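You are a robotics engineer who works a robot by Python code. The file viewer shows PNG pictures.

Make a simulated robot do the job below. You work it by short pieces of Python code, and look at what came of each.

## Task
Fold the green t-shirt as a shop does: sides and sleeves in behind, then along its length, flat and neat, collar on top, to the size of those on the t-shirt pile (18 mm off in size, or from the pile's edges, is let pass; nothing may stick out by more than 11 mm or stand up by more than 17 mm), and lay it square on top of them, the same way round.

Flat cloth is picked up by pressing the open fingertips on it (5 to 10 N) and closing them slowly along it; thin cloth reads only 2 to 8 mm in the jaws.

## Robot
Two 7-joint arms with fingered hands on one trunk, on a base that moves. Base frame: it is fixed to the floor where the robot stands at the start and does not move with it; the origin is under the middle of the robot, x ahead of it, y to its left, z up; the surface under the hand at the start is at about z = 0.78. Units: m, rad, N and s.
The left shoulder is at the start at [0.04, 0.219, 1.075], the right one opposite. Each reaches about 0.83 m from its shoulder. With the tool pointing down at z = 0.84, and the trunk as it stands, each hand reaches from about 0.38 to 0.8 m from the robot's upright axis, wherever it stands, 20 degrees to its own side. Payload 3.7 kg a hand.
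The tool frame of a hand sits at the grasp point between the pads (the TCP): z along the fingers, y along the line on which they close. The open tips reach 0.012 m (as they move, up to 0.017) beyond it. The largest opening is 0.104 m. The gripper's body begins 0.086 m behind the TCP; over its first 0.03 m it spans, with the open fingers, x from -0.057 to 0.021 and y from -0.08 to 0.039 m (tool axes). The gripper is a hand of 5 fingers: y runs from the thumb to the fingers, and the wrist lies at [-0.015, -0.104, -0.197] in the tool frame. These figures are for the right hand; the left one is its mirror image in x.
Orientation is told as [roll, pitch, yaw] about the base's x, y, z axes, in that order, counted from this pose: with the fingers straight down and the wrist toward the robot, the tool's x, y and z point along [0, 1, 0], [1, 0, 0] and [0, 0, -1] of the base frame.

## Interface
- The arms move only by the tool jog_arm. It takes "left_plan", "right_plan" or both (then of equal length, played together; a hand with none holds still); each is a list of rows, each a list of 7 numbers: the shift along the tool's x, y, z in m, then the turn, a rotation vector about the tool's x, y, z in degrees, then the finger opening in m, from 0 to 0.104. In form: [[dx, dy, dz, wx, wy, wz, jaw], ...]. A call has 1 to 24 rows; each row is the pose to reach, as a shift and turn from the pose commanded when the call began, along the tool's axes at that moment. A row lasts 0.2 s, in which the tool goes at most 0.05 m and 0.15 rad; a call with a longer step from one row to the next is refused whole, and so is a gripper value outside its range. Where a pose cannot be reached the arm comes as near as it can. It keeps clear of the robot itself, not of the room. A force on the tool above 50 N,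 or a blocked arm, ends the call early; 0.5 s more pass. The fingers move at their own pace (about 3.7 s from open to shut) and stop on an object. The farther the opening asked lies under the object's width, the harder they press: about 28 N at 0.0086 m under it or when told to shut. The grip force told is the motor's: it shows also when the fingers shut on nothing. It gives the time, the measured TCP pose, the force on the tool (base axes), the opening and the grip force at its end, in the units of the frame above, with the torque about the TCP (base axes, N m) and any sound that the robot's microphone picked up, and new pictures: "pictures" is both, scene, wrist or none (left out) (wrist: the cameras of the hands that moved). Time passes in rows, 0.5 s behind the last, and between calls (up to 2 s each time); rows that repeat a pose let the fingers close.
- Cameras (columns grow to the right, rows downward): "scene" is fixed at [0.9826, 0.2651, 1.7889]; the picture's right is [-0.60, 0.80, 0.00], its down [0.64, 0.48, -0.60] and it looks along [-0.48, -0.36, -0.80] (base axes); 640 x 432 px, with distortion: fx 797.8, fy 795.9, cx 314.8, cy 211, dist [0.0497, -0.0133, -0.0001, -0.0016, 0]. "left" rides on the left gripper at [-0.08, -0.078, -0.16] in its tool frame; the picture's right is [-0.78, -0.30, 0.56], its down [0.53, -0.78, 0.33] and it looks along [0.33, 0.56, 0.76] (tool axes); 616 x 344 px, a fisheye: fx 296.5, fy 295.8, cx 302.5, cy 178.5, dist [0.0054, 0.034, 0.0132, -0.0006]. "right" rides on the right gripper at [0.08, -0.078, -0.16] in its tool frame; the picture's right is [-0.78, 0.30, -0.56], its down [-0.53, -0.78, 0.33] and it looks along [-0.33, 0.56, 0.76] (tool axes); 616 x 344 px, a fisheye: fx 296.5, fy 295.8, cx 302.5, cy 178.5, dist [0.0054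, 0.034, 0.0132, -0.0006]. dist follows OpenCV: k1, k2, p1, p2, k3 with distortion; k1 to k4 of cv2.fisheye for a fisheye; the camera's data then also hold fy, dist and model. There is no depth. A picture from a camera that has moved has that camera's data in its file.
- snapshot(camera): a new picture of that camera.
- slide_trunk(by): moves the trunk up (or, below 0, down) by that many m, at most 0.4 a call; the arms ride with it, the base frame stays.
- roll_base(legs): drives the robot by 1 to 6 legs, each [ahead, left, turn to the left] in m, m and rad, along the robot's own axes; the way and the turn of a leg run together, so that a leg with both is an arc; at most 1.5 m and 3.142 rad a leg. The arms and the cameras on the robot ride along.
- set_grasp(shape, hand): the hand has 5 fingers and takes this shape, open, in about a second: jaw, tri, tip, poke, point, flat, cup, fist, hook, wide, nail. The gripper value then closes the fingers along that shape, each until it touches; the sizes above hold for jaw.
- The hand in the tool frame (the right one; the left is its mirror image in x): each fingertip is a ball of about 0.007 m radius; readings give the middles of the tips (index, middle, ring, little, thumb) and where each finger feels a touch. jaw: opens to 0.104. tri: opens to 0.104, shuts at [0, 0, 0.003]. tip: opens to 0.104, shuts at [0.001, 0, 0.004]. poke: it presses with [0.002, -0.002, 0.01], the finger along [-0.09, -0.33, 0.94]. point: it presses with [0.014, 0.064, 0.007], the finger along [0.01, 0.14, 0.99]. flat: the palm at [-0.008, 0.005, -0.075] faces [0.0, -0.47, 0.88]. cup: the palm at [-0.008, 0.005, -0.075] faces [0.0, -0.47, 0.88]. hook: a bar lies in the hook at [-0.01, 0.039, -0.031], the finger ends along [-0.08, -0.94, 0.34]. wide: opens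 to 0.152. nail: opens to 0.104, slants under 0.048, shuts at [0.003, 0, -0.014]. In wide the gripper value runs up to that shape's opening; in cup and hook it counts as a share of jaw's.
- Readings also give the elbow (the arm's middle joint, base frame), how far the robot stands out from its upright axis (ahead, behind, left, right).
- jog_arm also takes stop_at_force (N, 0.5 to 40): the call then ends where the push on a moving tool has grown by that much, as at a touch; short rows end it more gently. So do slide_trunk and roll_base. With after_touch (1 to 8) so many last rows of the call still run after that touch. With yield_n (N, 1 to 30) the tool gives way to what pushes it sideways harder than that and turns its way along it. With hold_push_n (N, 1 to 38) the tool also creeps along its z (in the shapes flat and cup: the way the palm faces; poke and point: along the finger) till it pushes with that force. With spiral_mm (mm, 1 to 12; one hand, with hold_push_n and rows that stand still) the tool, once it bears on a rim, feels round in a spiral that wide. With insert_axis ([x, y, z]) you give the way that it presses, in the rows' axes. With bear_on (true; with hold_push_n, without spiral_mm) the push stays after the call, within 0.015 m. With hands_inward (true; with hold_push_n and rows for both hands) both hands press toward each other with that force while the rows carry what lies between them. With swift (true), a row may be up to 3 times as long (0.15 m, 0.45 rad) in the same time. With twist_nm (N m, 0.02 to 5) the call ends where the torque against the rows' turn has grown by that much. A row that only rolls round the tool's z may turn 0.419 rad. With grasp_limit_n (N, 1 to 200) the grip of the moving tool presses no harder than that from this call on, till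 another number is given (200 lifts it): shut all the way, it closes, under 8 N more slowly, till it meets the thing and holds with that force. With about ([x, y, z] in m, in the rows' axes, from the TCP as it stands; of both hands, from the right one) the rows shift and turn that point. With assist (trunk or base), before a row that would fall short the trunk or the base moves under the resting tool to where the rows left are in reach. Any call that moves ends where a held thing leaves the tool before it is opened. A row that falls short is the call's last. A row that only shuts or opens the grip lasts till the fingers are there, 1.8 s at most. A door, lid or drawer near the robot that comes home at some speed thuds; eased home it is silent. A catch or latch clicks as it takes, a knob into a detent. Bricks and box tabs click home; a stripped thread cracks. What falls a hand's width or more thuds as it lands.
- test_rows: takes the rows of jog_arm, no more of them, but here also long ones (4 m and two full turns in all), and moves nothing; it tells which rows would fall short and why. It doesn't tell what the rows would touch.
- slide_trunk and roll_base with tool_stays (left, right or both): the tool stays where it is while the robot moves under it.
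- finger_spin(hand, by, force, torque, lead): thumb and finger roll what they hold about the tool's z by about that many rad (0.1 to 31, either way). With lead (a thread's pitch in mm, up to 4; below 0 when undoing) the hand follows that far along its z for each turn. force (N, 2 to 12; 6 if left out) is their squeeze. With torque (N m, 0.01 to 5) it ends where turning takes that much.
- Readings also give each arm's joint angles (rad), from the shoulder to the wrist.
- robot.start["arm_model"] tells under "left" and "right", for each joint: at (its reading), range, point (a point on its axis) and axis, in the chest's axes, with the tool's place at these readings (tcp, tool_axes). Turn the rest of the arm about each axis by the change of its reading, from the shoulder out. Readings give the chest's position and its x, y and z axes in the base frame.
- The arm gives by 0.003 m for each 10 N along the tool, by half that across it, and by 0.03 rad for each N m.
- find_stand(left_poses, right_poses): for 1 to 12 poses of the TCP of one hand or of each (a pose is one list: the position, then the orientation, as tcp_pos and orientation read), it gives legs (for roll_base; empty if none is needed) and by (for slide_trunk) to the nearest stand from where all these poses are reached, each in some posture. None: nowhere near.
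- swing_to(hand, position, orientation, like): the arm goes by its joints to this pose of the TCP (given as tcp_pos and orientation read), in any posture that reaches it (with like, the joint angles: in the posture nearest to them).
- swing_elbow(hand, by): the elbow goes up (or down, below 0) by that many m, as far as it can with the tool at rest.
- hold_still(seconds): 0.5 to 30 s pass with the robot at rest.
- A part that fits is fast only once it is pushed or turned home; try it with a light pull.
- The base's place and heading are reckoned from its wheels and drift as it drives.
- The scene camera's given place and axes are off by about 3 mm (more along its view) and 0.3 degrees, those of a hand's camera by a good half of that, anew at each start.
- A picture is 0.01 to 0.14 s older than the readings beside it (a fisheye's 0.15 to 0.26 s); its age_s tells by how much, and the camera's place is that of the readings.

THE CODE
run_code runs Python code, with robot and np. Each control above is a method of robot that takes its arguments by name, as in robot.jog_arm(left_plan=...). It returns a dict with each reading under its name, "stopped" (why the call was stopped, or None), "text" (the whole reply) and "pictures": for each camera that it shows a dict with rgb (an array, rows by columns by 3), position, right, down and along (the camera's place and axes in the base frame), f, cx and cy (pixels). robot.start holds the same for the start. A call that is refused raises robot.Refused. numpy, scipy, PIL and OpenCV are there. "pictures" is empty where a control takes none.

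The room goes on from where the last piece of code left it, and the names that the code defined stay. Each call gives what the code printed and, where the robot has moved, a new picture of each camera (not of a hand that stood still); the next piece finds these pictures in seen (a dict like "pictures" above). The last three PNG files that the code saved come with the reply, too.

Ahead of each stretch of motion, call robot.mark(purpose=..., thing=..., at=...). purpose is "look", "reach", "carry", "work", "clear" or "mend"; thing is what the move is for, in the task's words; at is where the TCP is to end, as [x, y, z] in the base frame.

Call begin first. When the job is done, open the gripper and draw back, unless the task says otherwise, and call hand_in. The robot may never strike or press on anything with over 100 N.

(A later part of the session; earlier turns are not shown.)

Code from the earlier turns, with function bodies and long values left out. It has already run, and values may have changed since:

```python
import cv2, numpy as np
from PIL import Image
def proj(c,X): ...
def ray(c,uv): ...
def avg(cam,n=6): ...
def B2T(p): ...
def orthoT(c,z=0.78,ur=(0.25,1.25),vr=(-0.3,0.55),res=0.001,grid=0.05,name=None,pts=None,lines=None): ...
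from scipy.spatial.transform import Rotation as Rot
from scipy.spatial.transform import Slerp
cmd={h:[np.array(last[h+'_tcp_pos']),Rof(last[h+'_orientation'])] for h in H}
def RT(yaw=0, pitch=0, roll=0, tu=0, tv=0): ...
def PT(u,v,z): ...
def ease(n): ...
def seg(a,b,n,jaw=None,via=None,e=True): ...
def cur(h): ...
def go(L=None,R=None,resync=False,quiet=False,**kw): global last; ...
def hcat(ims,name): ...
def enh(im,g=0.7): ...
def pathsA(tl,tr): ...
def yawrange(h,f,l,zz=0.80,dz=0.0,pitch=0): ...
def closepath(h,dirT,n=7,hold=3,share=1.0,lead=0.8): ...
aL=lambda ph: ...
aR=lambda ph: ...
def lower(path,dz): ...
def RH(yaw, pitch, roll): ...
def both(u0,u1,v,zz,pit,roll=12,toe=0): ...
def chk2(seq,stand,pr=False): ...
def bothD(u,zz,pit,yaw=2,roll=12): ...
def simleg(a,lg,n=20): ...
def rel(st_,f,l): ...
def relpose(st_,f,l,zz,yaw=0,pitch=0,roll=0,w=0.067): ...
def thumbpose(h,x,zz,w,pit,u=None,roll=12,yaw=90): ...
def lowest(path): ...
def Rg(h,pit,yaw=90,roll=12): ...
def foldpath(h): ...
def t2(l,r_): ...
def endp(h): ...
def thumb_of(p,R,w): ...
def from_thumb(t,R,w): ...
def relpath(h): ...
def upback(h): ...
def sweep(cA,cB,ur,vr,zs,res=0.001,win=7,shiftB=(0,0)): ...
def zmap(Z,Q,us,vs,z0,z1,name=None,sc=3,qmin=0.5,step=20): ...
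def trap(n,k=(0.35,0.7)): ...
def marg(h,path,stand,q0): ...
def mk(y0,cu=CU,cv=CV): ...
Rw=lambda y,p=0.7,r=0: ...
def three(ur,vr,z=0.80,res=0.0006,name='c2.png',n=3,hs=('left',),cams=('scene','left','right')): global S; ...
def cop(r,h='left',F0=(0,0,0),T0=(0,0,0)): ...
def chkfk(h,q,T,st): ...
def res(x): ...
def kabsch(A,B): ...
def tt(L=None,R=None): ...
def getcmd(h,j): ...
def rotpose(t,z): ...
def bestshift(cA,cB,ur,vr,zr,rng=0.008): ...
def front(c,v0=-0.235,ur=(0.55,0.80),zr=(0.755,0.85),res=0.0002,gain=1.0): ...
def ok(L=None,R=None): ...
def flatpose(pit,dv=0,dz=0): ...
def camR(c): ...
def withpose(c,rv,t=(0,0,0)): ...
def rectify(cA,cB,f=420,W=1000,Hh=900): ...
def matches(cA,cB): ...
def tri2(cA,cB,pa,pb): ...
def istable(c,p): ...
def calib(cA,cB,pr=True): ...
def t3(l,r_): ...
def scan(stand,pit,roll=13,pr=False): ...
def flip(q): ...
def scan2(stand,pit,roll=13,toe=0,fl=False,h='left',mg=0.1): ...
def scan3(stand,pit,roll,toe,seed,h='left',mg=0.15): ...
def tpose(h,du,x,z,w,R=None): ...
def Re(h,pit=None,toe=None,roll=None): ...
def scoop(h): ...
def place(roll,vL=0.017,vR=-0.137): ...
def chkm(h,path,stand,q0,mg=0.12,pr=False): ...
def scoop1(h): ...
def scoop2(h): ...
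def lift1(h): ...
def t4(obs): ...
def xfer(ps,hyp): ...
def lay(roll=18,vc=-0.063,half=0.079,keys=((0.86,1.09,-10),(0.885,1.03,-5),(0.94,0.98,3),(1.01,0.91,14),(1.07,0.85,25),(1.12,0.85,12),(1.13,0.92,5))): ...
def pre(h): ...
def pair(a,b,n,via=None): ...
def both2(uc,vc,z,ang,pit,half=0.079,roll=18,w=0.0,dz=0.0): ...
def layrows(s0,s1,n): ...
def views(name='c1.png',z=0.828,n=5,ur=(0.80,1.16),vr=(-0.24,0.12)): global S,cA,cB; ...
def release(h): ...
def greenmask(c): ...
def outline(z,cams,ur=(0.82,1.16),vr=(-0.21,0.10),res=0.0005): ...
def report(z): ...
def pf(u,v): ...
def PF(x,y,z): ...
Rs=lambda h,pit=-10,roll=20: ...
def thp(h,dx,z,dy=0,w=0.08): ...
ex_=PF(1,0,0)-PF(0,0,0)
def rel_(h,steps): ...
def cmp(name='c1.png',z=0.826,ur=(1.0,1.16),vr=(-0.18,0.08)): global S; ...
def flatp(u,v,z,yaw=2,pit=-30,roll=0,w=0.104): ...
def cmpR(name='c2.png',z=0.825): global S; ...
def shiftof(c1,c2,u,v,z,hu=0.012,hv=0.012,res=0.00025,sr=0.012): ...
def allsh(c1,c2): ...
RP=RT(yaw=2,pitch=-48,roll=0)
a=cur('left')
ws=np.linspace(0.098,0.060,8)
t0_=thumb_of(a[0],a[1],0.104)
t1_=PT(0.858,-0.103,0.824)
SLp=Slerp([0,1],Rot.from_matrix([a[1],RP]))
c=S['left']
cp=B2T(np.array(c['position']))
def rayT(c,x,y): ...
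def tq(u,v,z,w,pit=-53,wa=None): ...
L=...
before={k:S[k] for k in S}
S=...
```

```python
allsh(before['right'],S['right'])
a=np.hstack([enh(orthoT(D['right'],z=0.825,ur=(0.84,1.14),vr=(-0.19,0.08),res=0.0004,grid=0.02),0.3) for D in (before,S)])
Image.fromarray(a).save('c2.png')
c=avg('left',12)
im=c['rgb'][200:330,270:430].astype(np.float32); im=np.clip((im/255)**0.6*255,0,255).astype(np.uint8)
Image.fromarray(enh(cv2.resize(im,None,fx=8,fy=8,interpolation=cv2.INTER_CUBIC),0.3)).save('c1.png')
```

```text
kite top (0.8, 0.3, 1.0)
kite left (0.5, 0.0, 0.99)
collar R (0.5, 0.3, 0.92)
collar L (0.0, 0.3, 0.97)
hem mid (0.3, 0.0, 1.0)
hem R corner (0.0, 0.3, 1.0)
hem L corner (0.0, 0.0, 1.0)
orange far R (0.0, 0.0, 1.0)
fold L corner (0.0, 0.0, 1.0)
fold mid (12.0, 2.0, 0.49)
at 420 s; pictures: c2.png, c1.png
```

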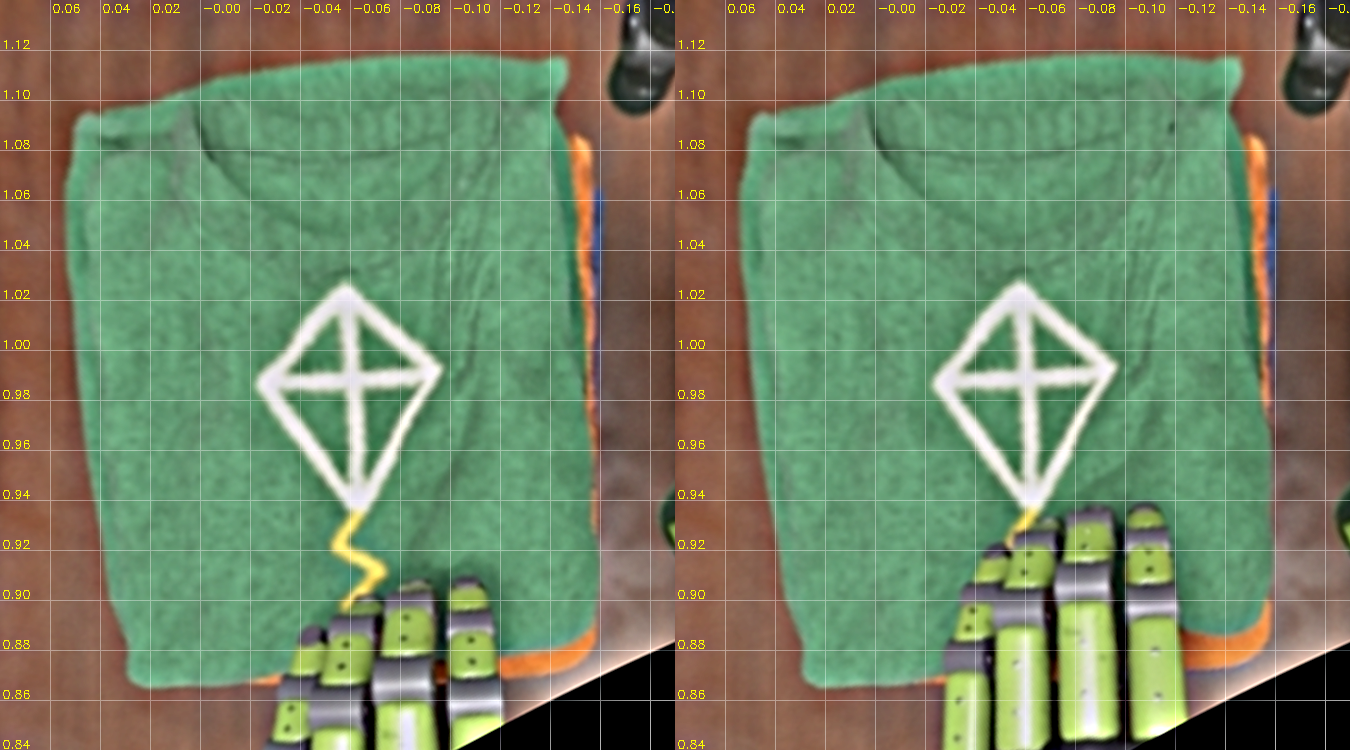

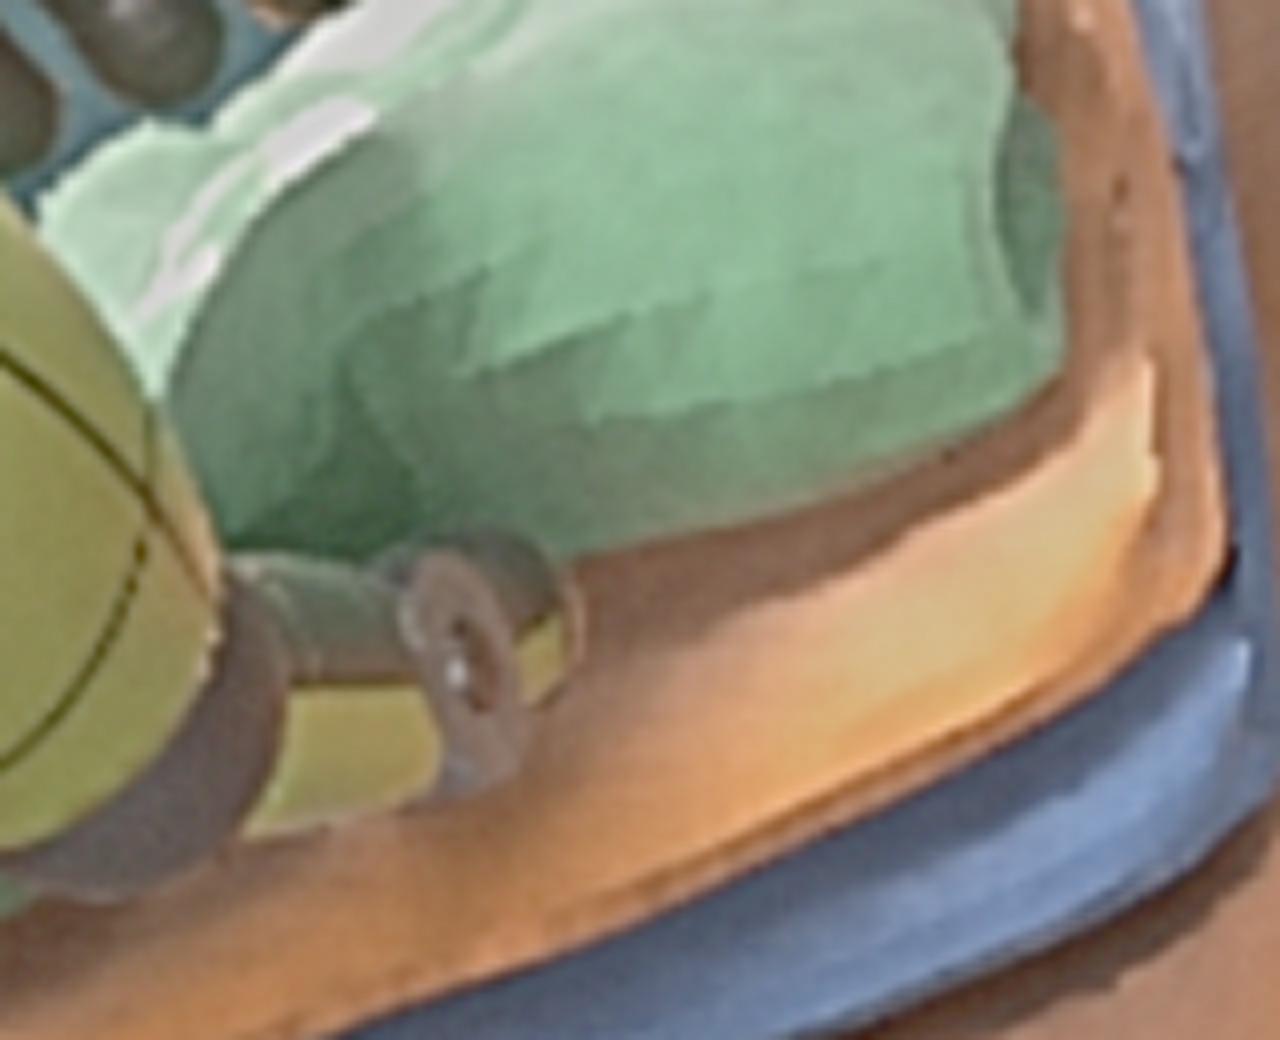

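```python
def tf(th,fi,v=-0.1025,wc=None):
    d=np.array(fi)-np.array(th); pit=-np.degrees(np.arctan2(d[1],d[0])); w=np.hypot(*d)-0.0145
    R_=RT(yaw=2,pitch=pit,roll=0); m=(np.array(fi)+np.array(th))/2
    return (PT(m[0],v,m[1])-R_@np.array([0,0,0.0035]),R_,max(w,0) if wc is None else wc)
print(np.round(B2T(tf((0.8975,0.8158),(0.935,0.8657))[0]),4),tf((0.8975,0.8158),(0.935,0.8657))[2])
L=[]
for t in ease(8):
    L.append(tf((0.8975-0.002*t,0.8168),(0.935-0.005*t,0.8657-(0.8657-0.828)*t)))
L=[(p,R_,L[min(i+1,len(L)-1)][2]) for i,(p,R_,w) in enumerate(L)]+[L[-1]]
print([round(x[2],4) for x in L])
before={k:S[k] for k in S}
if ok(L):
    robot.mark(purpose='work',thing='green t-shirt: pinch the fold end',at=list(map(float,L[-1][0])))
    r=go(L,None)
    S={k:avg(k,4) for k in ['left','right','scene']}
    hcat([enh(orthoT(c,z=0.825,ur=(0.82,1.14),vr=(-0.20,0.08),res=0.0005,grid=0.02),0.3) for c in (before['right'],S['right'],S['scene'])],'c2.png')
    Image.fromarray(enh(cv2.resize(S['left']['rgb'][90:344,200:500],None,fx=4,fy=4,interpolation=cv2.INTER_CUBIC),0.3)).save('c1.png')
```

```text
[ 0.9135 -0.1026  0.8429] 0.04792002883690468
[0.0408, 0.0366, 0.0324, 0.0285, 0.0254, 0.0231, 0.0218, 0.0218, 0.0218]
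t 421.9 stopped None
left T [ 0.9111 -0.1023  0.8251] cmdT [ 0.9117 -0.1025  0.8257] rpyT [  0.1 -18.    1.9] F [0.4, 0.1, 1.4] w 0.0154 gf 1.6
   tipsT [[0.9248, -0.1082, 0.825], [0.927, -0.0906, 0.8267], [0.9209, -0.0745, 0.8285], [0.9, -0.1033, 0.8193]] q [1.309, 0.902, -1.566, 1.763, 0.737, -0.586, 0.806]
right T [ 0.9869 -0.1614  0.984 ] cmdT [ 0.9873 -0.1614  0.9836] rpyT [14.3  9.5  2.2] F [0.6, -0.2, -0.5] w 0.0843 gf 0.1
   tipsT [[1.0341, -0.152, 0.9737], [1.0354, -0.1695, 0.9689], [1.0352, -0.1864, 0.9689], [0.9371, -0.1626, 0.9892]] q [1.813, -0.073, -1.662, 0.888, 1.375, -1.37, 1.541]
at 423 s; pictures: scene, left, c2.png, c1.png
```

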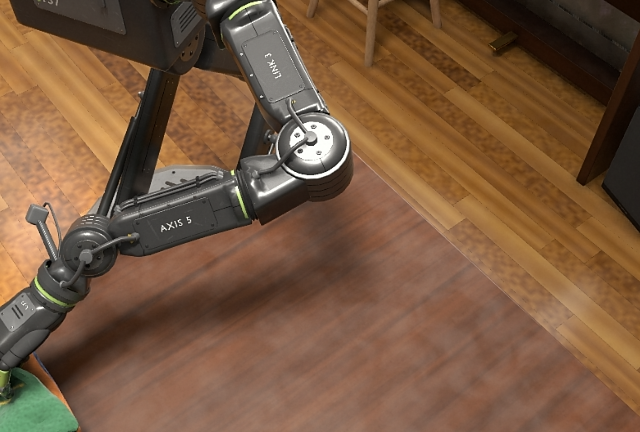

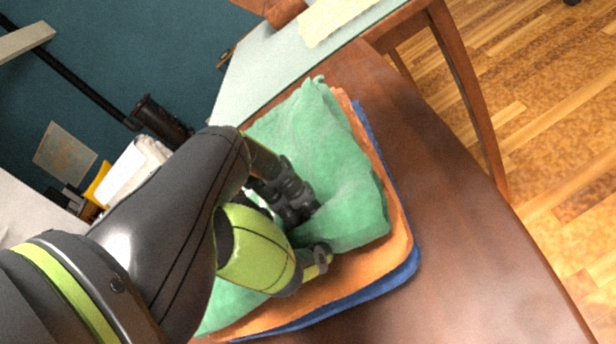

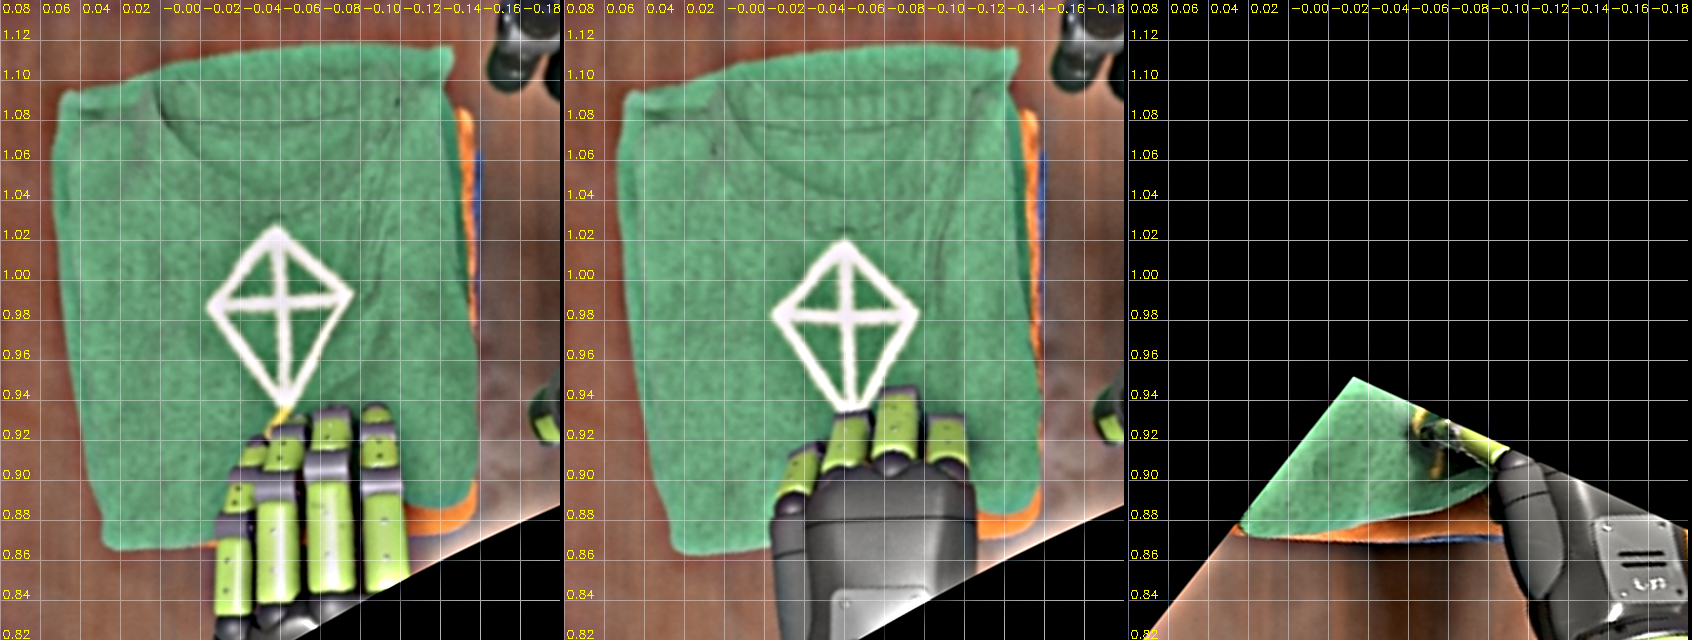

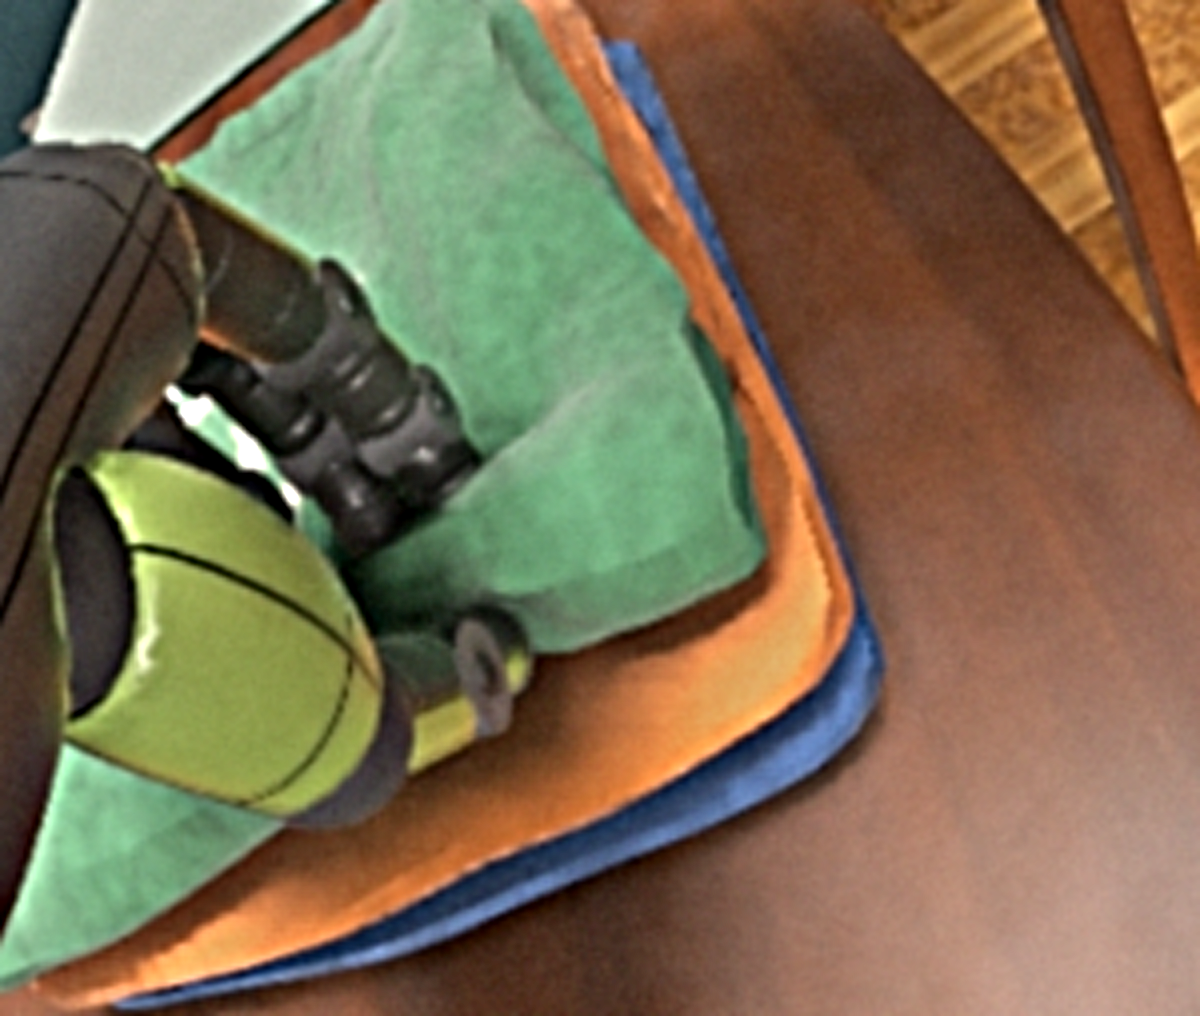

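```python
L=[]
for t in (0.35,0.7,1.0,1,1):
    L.append(tf((0.8975+0.0085*t,0.8180+0.001*t),(0.927,0.827+0.0015*t),wc=0.0))
p1=L[-1]
R2=RT(yaw=2,pitch=-34,roll=0)
L+=seg(p1,(p1[0]-ex_*0.012+np.array([0,0,0.008]),R2,0.0),5)+[ (p1[0]-ex_*0.012+np.array([0,0,0.008]),R2,0.0)]
if ok(L):
    r=go(L,None,grasp_limit_n=12)
    S={k:avg(k,4) for k in ['left','right','scene']}
    allsh(before['right'],S['right'])
    hcat([enh(orthoT(c,z=0.825,ur=(0.82,1.14),vr=(-0.20,0.08),res=0.0005,grid=0.02),0.3) for c in (before['right'],S['right'],S['scene'])],'c2.png')
    Image.fromarray(enh(cv2.resize(S['left']['rgb'][90:344,200:500],None,fx=4,fy=4,interpolation=cv2.INTER_CUBIC),0.3)).save('c1.png')
```

```text
t 425.1 stopped None
left T [ 0.9027 -0.103   0.8343] cmdT [ 0.9031 -0.103   0.8349] rpyT [ -0.1 -33.9   2.1] F [1.4, 0.2, -0.2] w 0.0119 gf 11.8
   tipsT [[0.915, -0.1088, 0.8378], [0.9144, -0.0914, 0.8393], [0.9086, -0.0759, 0.8389], [0.897, -0.103, 0.8291]] q [0.963, 0.986, -1.285, 1.868, 0.164, -0.443, 1.129]
right T [ 0.987  -0.1613  0.9839] cmdT [ 0.9873 -0.1614  0.9836] rpyT [14.3  9.6  2.2] F [0.9, 0.0, -0.7] w 0.0843 gf 0.0
   tipsT [[1.0342, -0.1519, 0.9736], [1.0355, -0.1695, 0.9688], [1.0353, -0.1864, 0.9687], [0.9372, -0.1625, 0.9891]] q [1.813, -0.072, -1.662, 0.888, 1.377, -1.37, 1.541]
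kite top (-12.0, -4.0, 0.99)
kite left (-9.3, -3.0, 0.98)
collar R (-12.0, -5.0, 0.63)
collar L (1.0, -6.0, 0.67)
hem mid (-1.2, -0.7, 0.99)
hem R corner (-0.8, -0.7, 0.99)
hem L corner (-0.8, 0.0, 0.99)
orange far R (-0.5, -0.3, 0.99)
fold L corner (-3.0, -3.2, 0.98)
fold mid (7.8, -1.7, 0.78)
at 428 s; pictures: scene, left, c2.png, c1.png
```

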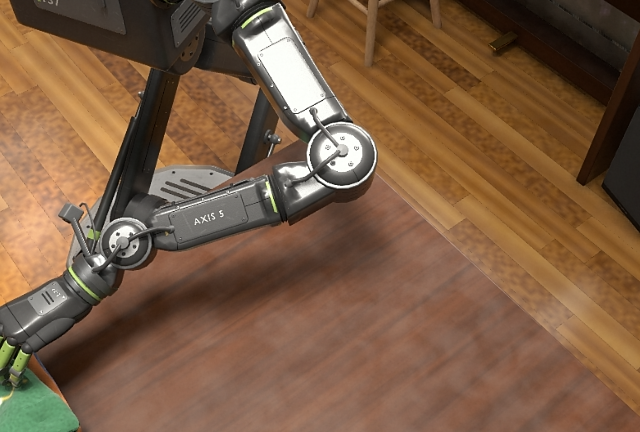

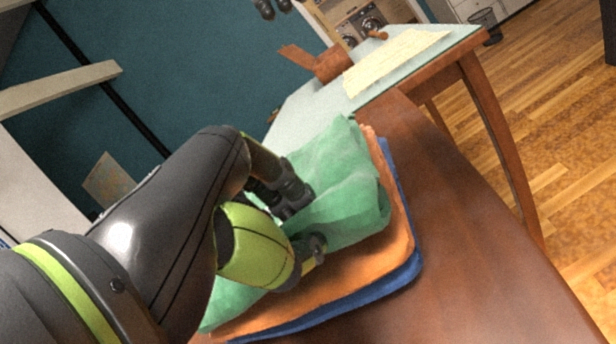

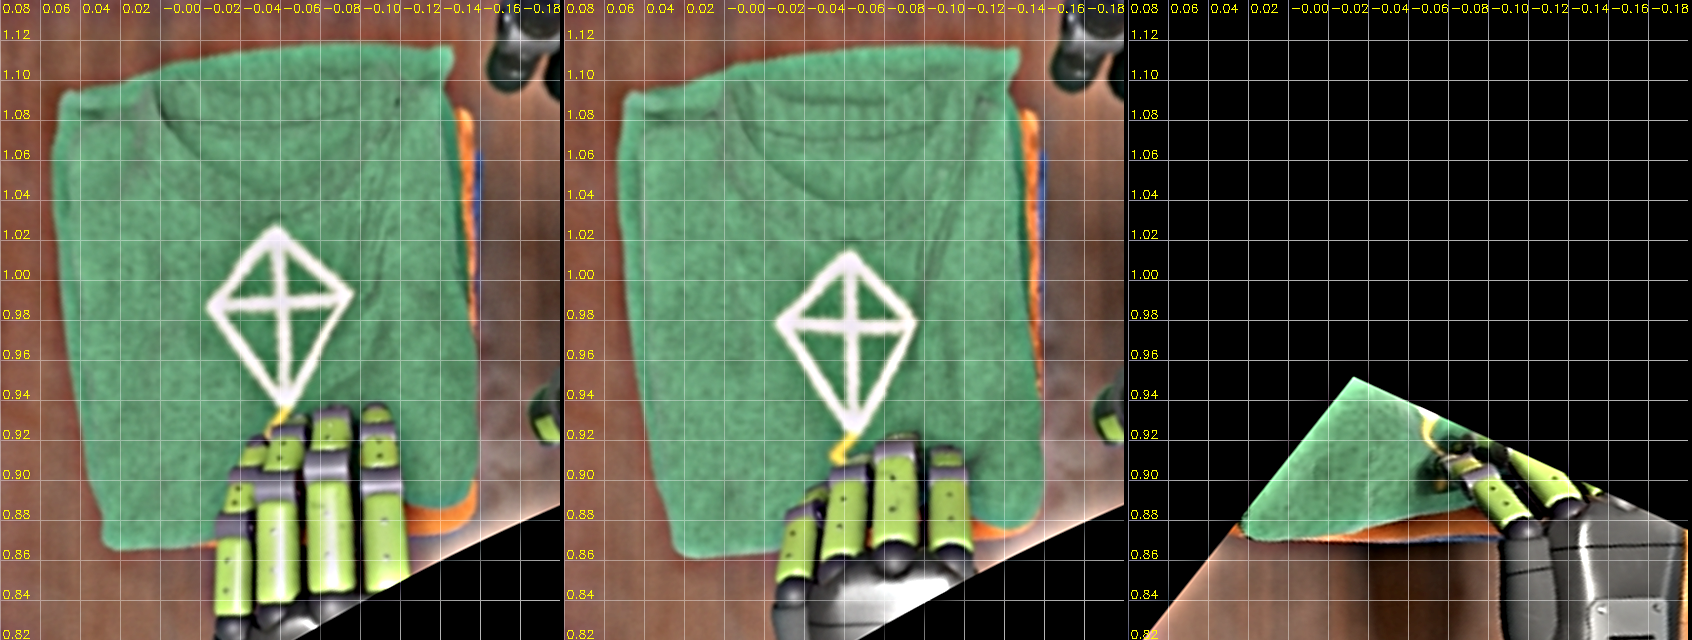

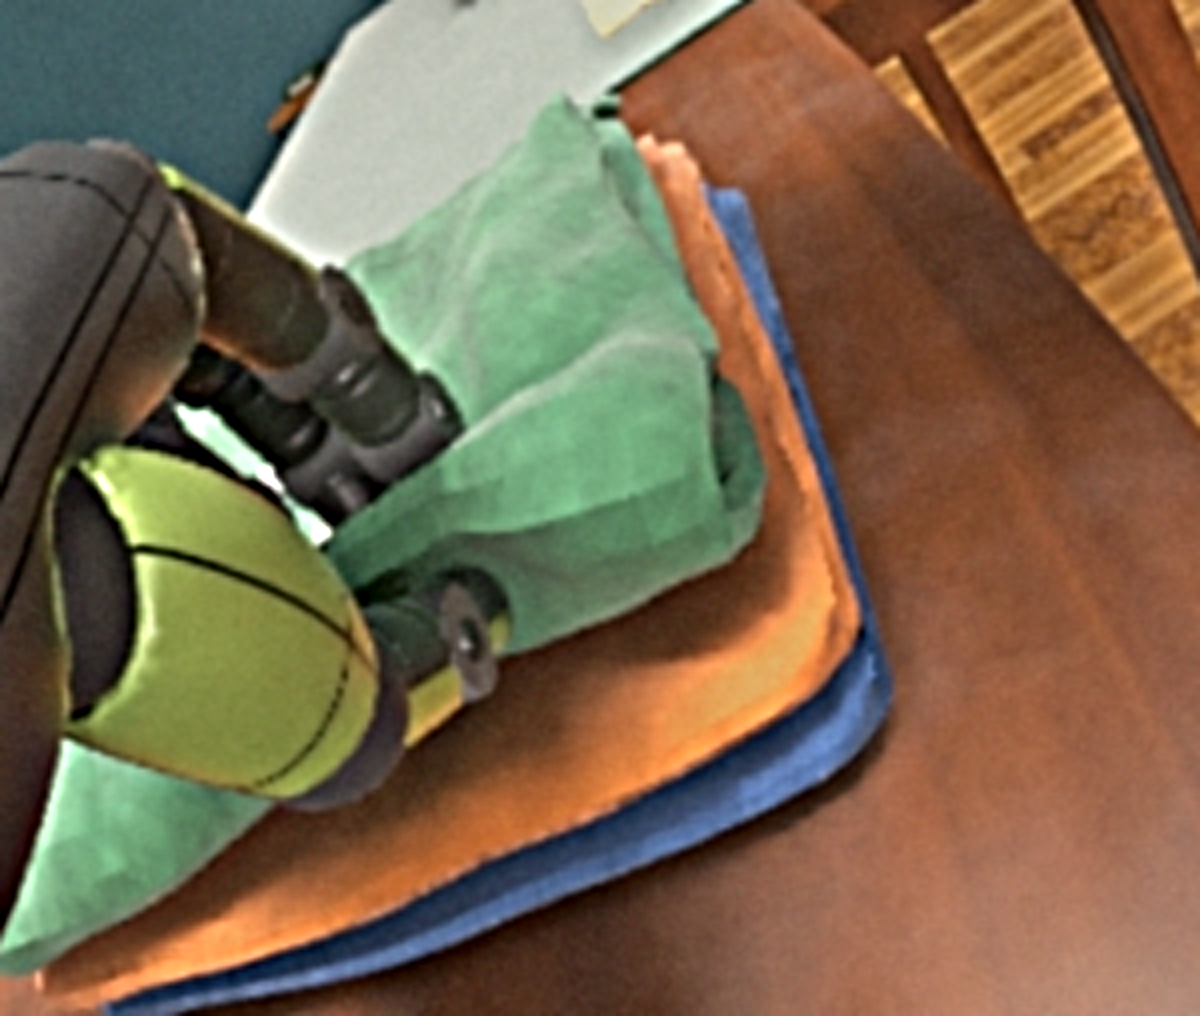

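```python
base0=before
L=rel_('left',[(-0.012*t,0.002*t,0.002*t,None) for t in (0.12,0.35,0.65,0.9,1,1)])
before={k:S[k] for k in S}
if ok(L):
    robot.mark(purpose='work',thing='green t-shirt: pull it back square with the pile',at=list(map(float,L[-1][0])))
    r=go(L,None)
    S={k:avg(k,4) for k in ['left','right','scene']}
    allsh(before['right'],S['right'])
    hcat([enh(orthoT(c,z=0.825,ur=(0.82,1.14),vr=(-0.20,0.08),res=0.0005,grid=0.02),0.3) for c in (base0['right'],S['right'],S['scene'])],'c2.png')
    Image.fromarray(enh(cv2.resize(S['left']['rgb'][90:344,200:500],None,fx=4,fy=4,interpolation=cv2.INTER_CUBIC),0.3)).save('c1.png')
```

```text
t 430.3 stopped None
left T [ 0.8905 -0.1012  0.8365] cmdT [ 0.891  -0.1015  0.8369] rpyT [ -0.  -33.8   2.1] F [0.9, 0.5, -0.3] w 0.0119 gf 11.8
   tipsT [[0.9028, -0.107, 0.84], [0.9021, -0.0896, 0.8415], [0.8963, -0.0741, 0.8411], [0.8847, -0.1011, 0.8313]] q [0.967, 1.028, -1.299, 1.906, 0.145, -0.44, 1.162]
right T [ 0.9871 -0.1614  0.9838] cmdT [ 0.9873 -0.1614  0.9836] rpyT [14.3  9.6  2.2] F [0.9, -0.2, -0.8] w 0.0843 gf 0.0
   tipsT [[1.0343, -0.152, 0.9735], [1.0356, -0.1696, 0.9687], [1.0354, -0.1865, 0.9686], [0.9373, -0.1626, 0.989]] q [1.813, -0.072, -1.662, 0.888, 1.375, -1.37, 1.541]
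kite top (-11.5, -4.0, 1.0)
kite left (-9.8, -2.5, 1.0)
collar R (-12.0, -5.8, 0.71)
collar L (-5.5, -6.0, 0.83)
hem mid (-5.5, -4.8, 0.99)
hem R corner (-6.7, -5.0, 0.98)
hem L corner (-2.3, -1.3, 0.97)
orange far R (-0.8, -0.5, 0.92)
fold L corner (-4.0, 1.7, 0.99)
fold mid (-12.0, 3.0, 0.86)
at 430 s; pictures: scene, left, c2.png, c1.png
```

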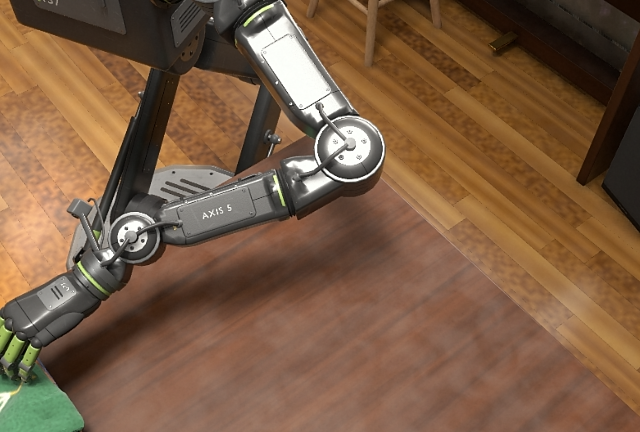

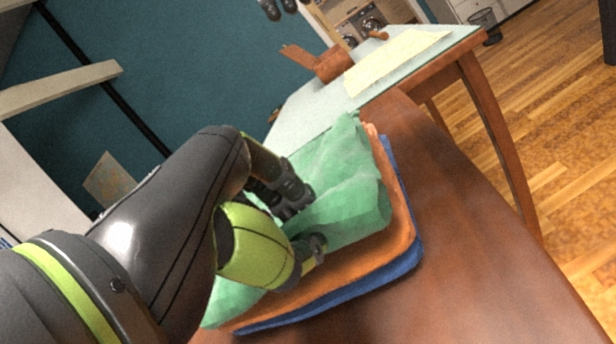

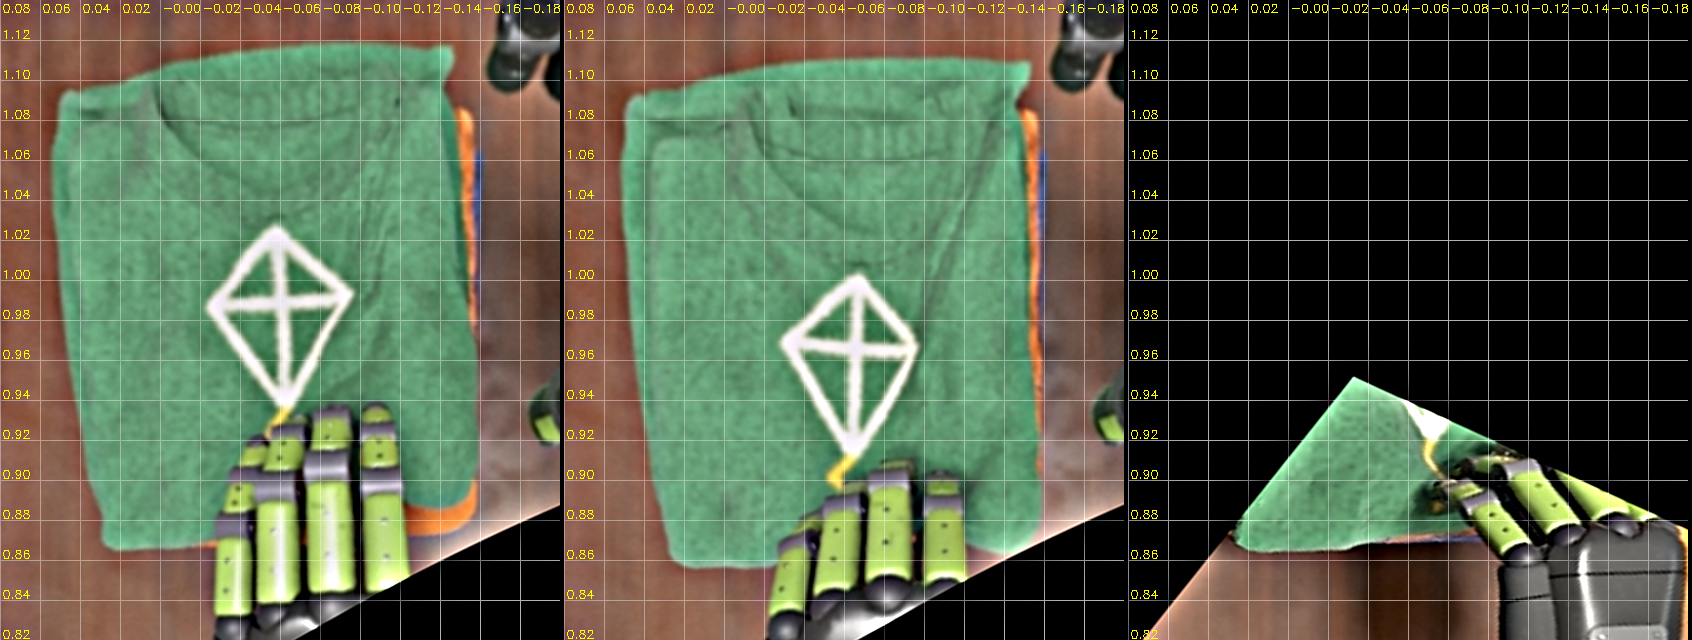

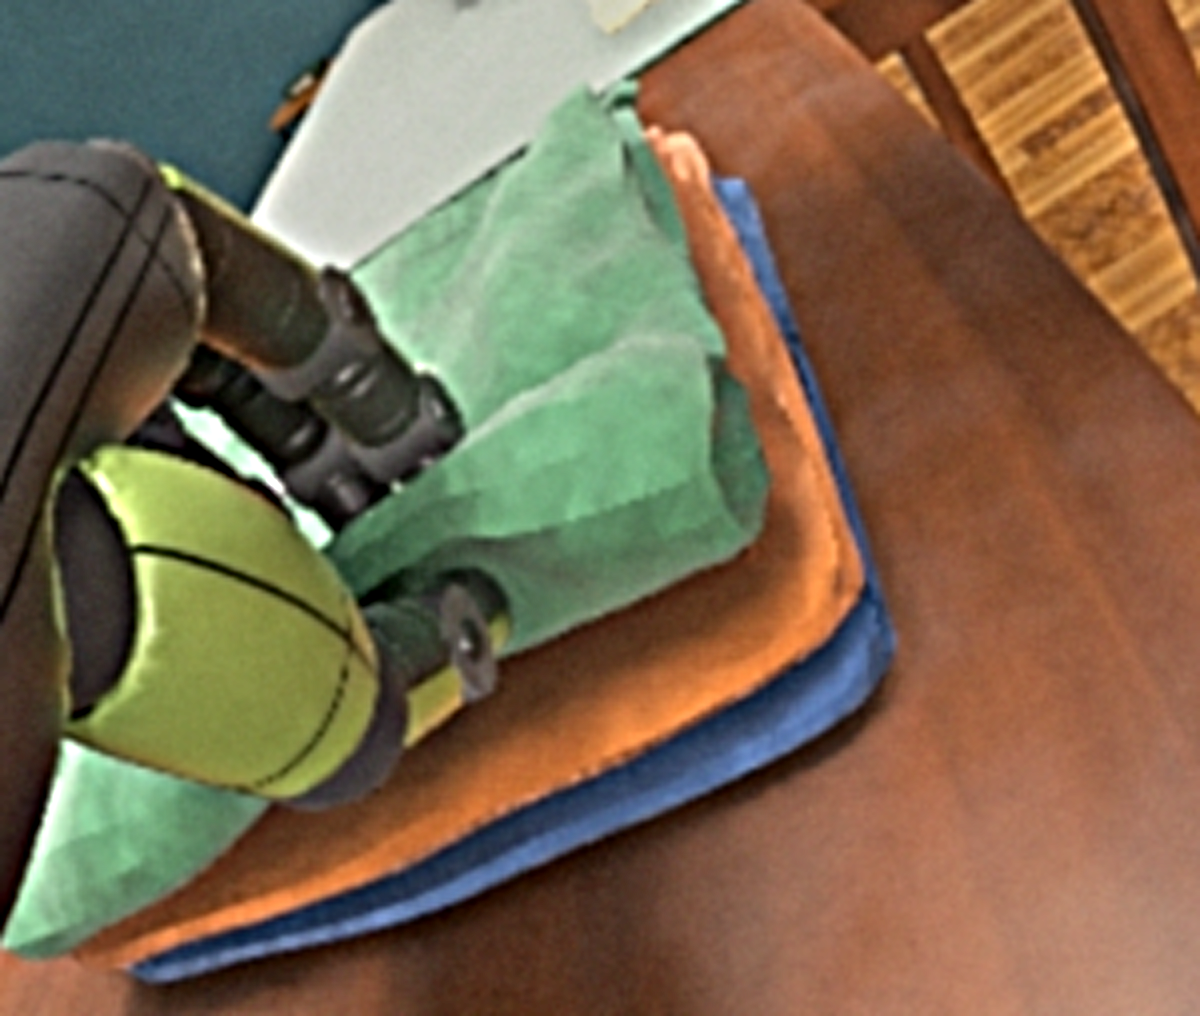

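```python
L=rel_('left',[(-0.011*t,-0.001*t,0,None) for t in (0.12,0.35,0.65,0.9,1,1)])
before={k:S[k] for k in S}
if ok(L):
    r=go(L,None)
    S={k:avg(k,4) for k in ['left','right','scene']}
    allsh(before['right'],S['right'])
    hcat([enh(orthoT(c,z=0.825,ur=(0.82,1.14),vr=(-0.20,0.08),res=0.0005,grid=0.02),0.3) for c in (base0['right'],S['right'],S['scene'])],'c2.png')
    Image.fromarray(enh(cv2.resize(S['left']['rgb'][90:344,200:500],None,fx=4,fy=4,interpolation=cv2.INTER_CUBIC),0.3)).save('c1.png')
```

```text
t 431.5 stopped None
left T [ 0.8803 -0.1026  0.8366] cmdT [ 0.88   -0.1029  0.8369] rpyT [ -0.  -33.8   2.1] F [1.3, 0.3, -0.3] w 0.0119 gf 11.6
   tipsT [[0.8926, -0.1084, 0.8401], [0.892, -0.091, 0.8416], [0.8861, -0.0755, 0.8412], [0.8745, -0.1025, 0.8314]] q [0.942, 1.054, -1.283, 1.941, 0.126, -0.443, 1.175]
right T [ 0.9871 -0.1614  0.9839] cmdT [ 0.9873 -0.1614  0.9836] rpyT [14.3  9.6  2.2] F [0.7, 0.2, -0.7] w 0.0843 gf 0.2
   tipsT [[1.0343, -0.152, 0.9736], [1.0356, -0.1696, 0.9688], [1.0354, -0.1865, 0.9687], [0.9373, -0.1626, 0.9891]] q [1.813, -0.072, -1.662, 0.888, 1.375, -1.368, 1.541]
kite top (-10.5, -3.5, 0.97)
kite left (-9.3, -3.0, 0.99)
collar R (-10.2, -3.5, 0.91)
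collar L (-8.0, -4.0, 0.84)
hem mid (-9.3, -4.0, 0.99)
hem R corner (-10.0, -4.2, 0.98)
hem L corner (-7.0, -2.0, 0.98)
orange far R (-5.5, -1.3, 0.67)
fold L corner (-8.2, -1.5, 0.99)
fold mid (-12.0, -2.3, 0.94)
at 432 s; pictures: scene, left, c2.png, c1.png
```

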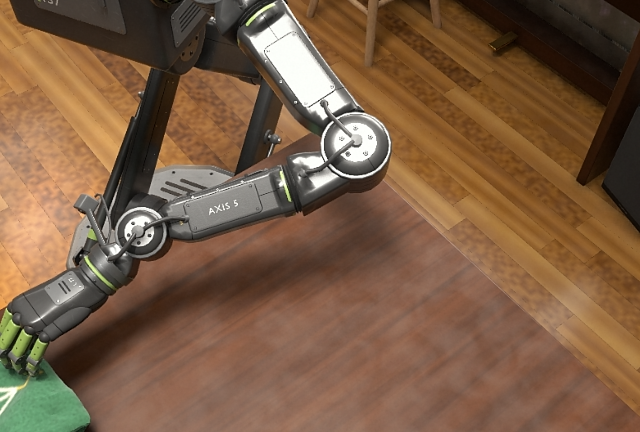

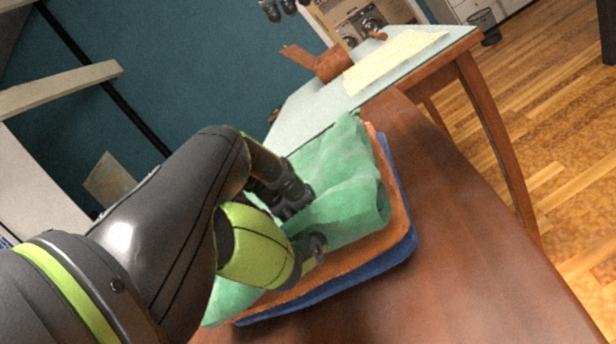

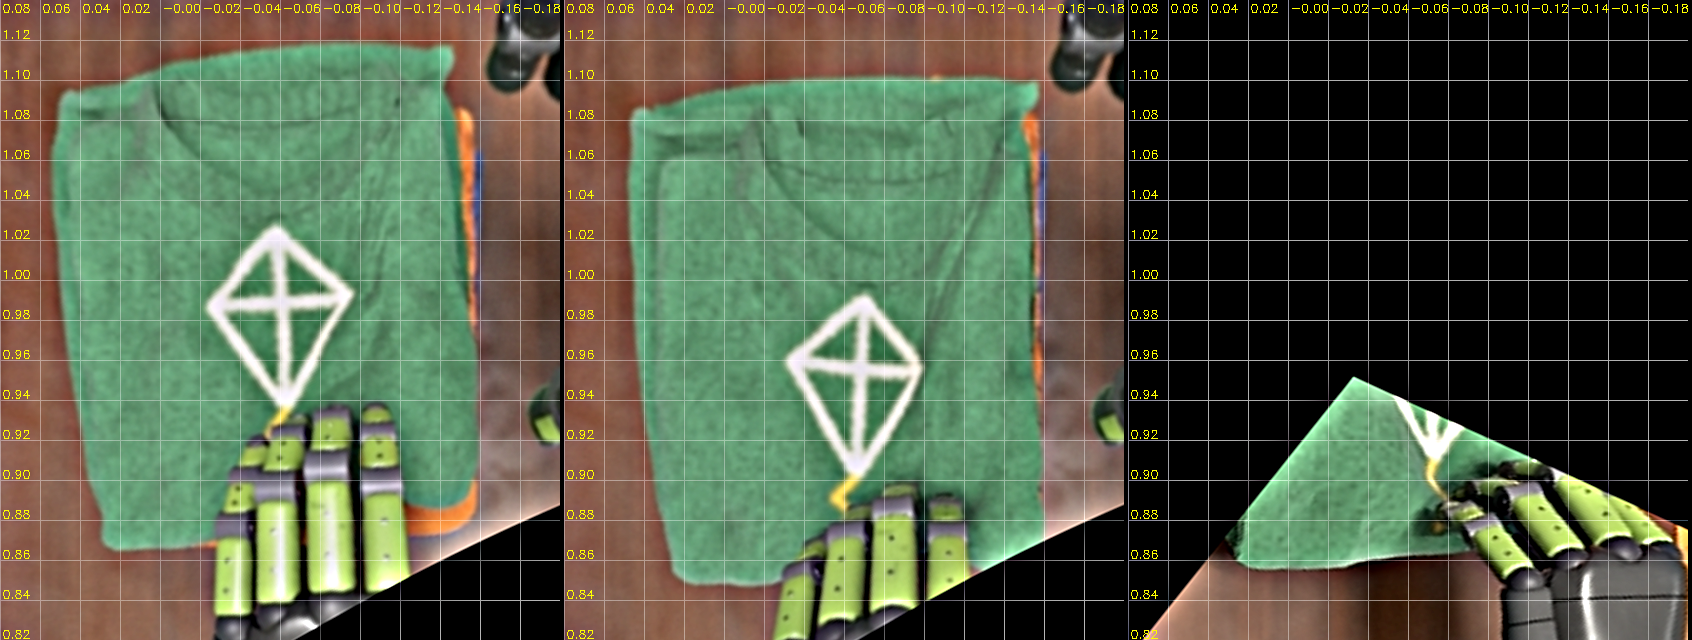

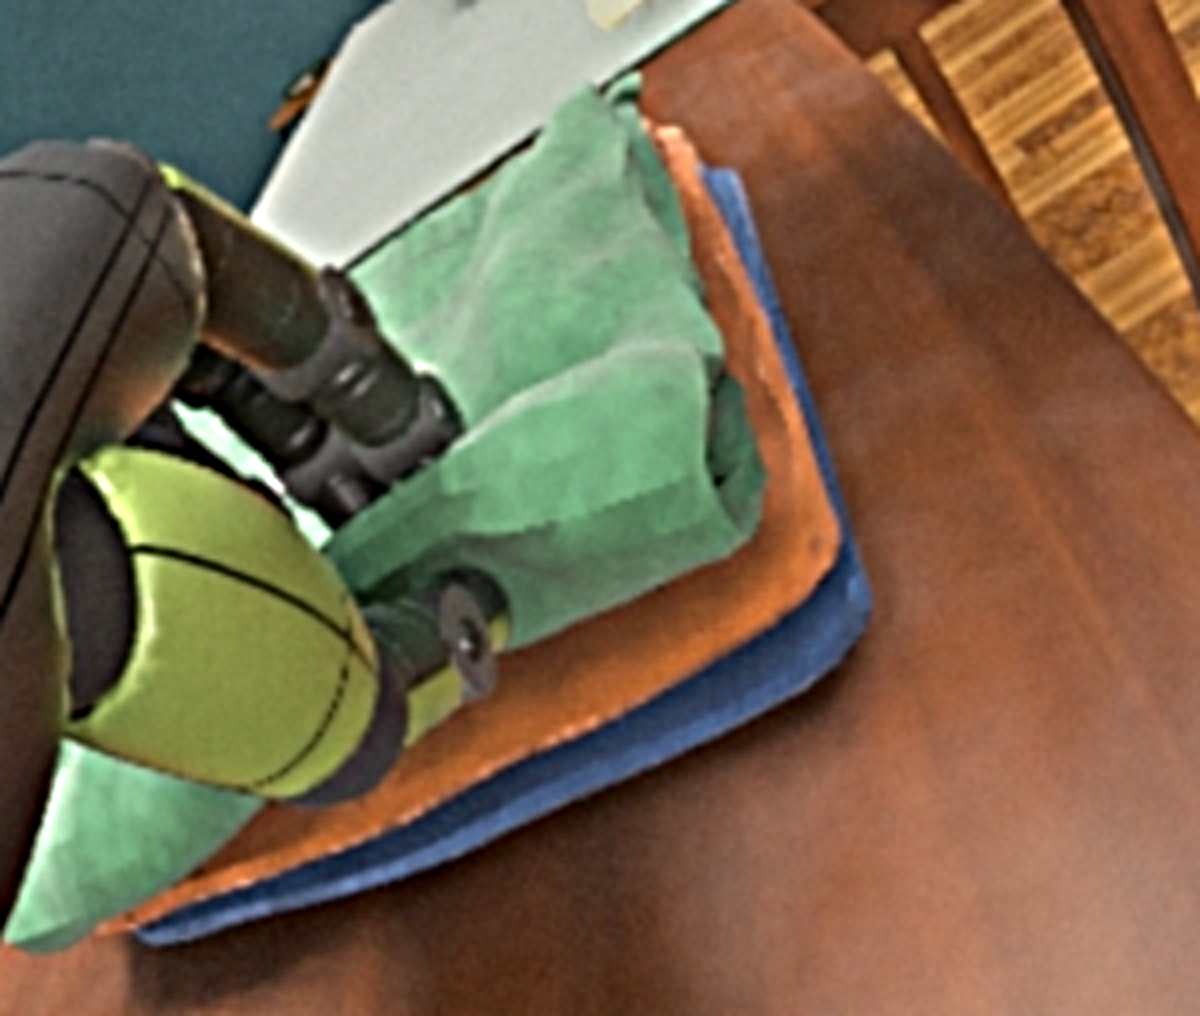

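```python
def tq2(u,z,pit,wa,w,v=-0.1028):
    R_=RT(yaw=2,pitch=pit,roll=0); return (from_thumb(PT(u,v,z),R_,wa),R_,w)
print(np.round(B2T(thumb_of(cmd['left'][0],cmd['left'][1],0.005)),4))
L=[tq2(0.8725,0.8285,-37,0.005,0),tq2(0.871,0.8245,-42,0.005,0),tq2(0.870,0.821,-47,0.005,0),tq2(0.8695,0.819,-50,0.005,0)]
for wa,w,u,z in ((0.007,0.018,0.8695,0.8185),(0.012,0.024,0.868,0.818),(0.018,0.030,0.864,0.817),(0.024,0.036,0.857,0.816),(0.030,0.042,0.848,0.815),(0.036,0.048,0.836,0.815),(0.042,0.054,0.824,0.817),(0.048,0.060,0.812,0.823),(0.054,0.066,0.803,0.835)):
    L.append(tq2(u,z,-50 if u>0.82 else -46,wa,w))
print('wrist z',min(B2T(p+R_@np.array([0.015,-0.104,-0.197]))[2] for p,R_,w in L))
before={k:S[k] for k in S}
if ok(L):
    robot.mark(purpose='clear',thing='green t-shirt: let go of the fold end',at=list(map(float,L[-1][0])))
    r=go(L,None)
    S={k:avg(k,4) for k in ['left','right','scene']}
    hcat([enh(orthoT(c,z=0.825,ur=(0.82,1.14),vr=(-0.20,0.08),res=0.0005,grid=0.02),0.3) for c in (before['right'],S['right'],S['scene'])],'c2.png')
    Image.fromarray(enh(cv2.resize(S['left']['rgb'][90:344,200:500],None,fx=4,fy=4,interpolation=cv2.INTER_CUBIC),0.3)).save('c1.png')
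```

```text
[ 0.8734 -0.1031  0.8289]
wrist z 0.8755493442841238
t 435.2 stopped None
left T [ 0.8239 -0.1016  0.8618] cmdT [ 0.8248 -0.102   0.8619] rpyT [  0.1 -46.    1.8] F [0.9, 0.9, 0.0] w 0.0665 gf 0.2
   tipsT [[0.8553, -0.1065, 0.8877], [0.8532, -0.0895, 0.8868], [0.8508, -0.0725, 0.8918], [0.7974, -0.1027, 0.8306]] q [0.368, 1.169, -0.771, 2.107, -0.438, -0.326, 1.541]
right T [ 0.9868 -0.1614  0.9839] cmdT [ 0.9873 -0.1614  0.9836] rpyT [14.3  9.5  2.2] F [0.6, -0.1, -0.9] w 0.0843 gf 0.2
   tipsT [[1.034, -0.152, 0.9736], [1.0353, -0.1696, 0.9688], [1.0351, -0.1865, 0.9688], [0.937, -0.1626, 0.9891]] q [1.813, -0.072, -1.662, 0.885, 1.377, -1.368, 1.539]
at 435 s; pictures: scene, left, c2.png, c1.png
```

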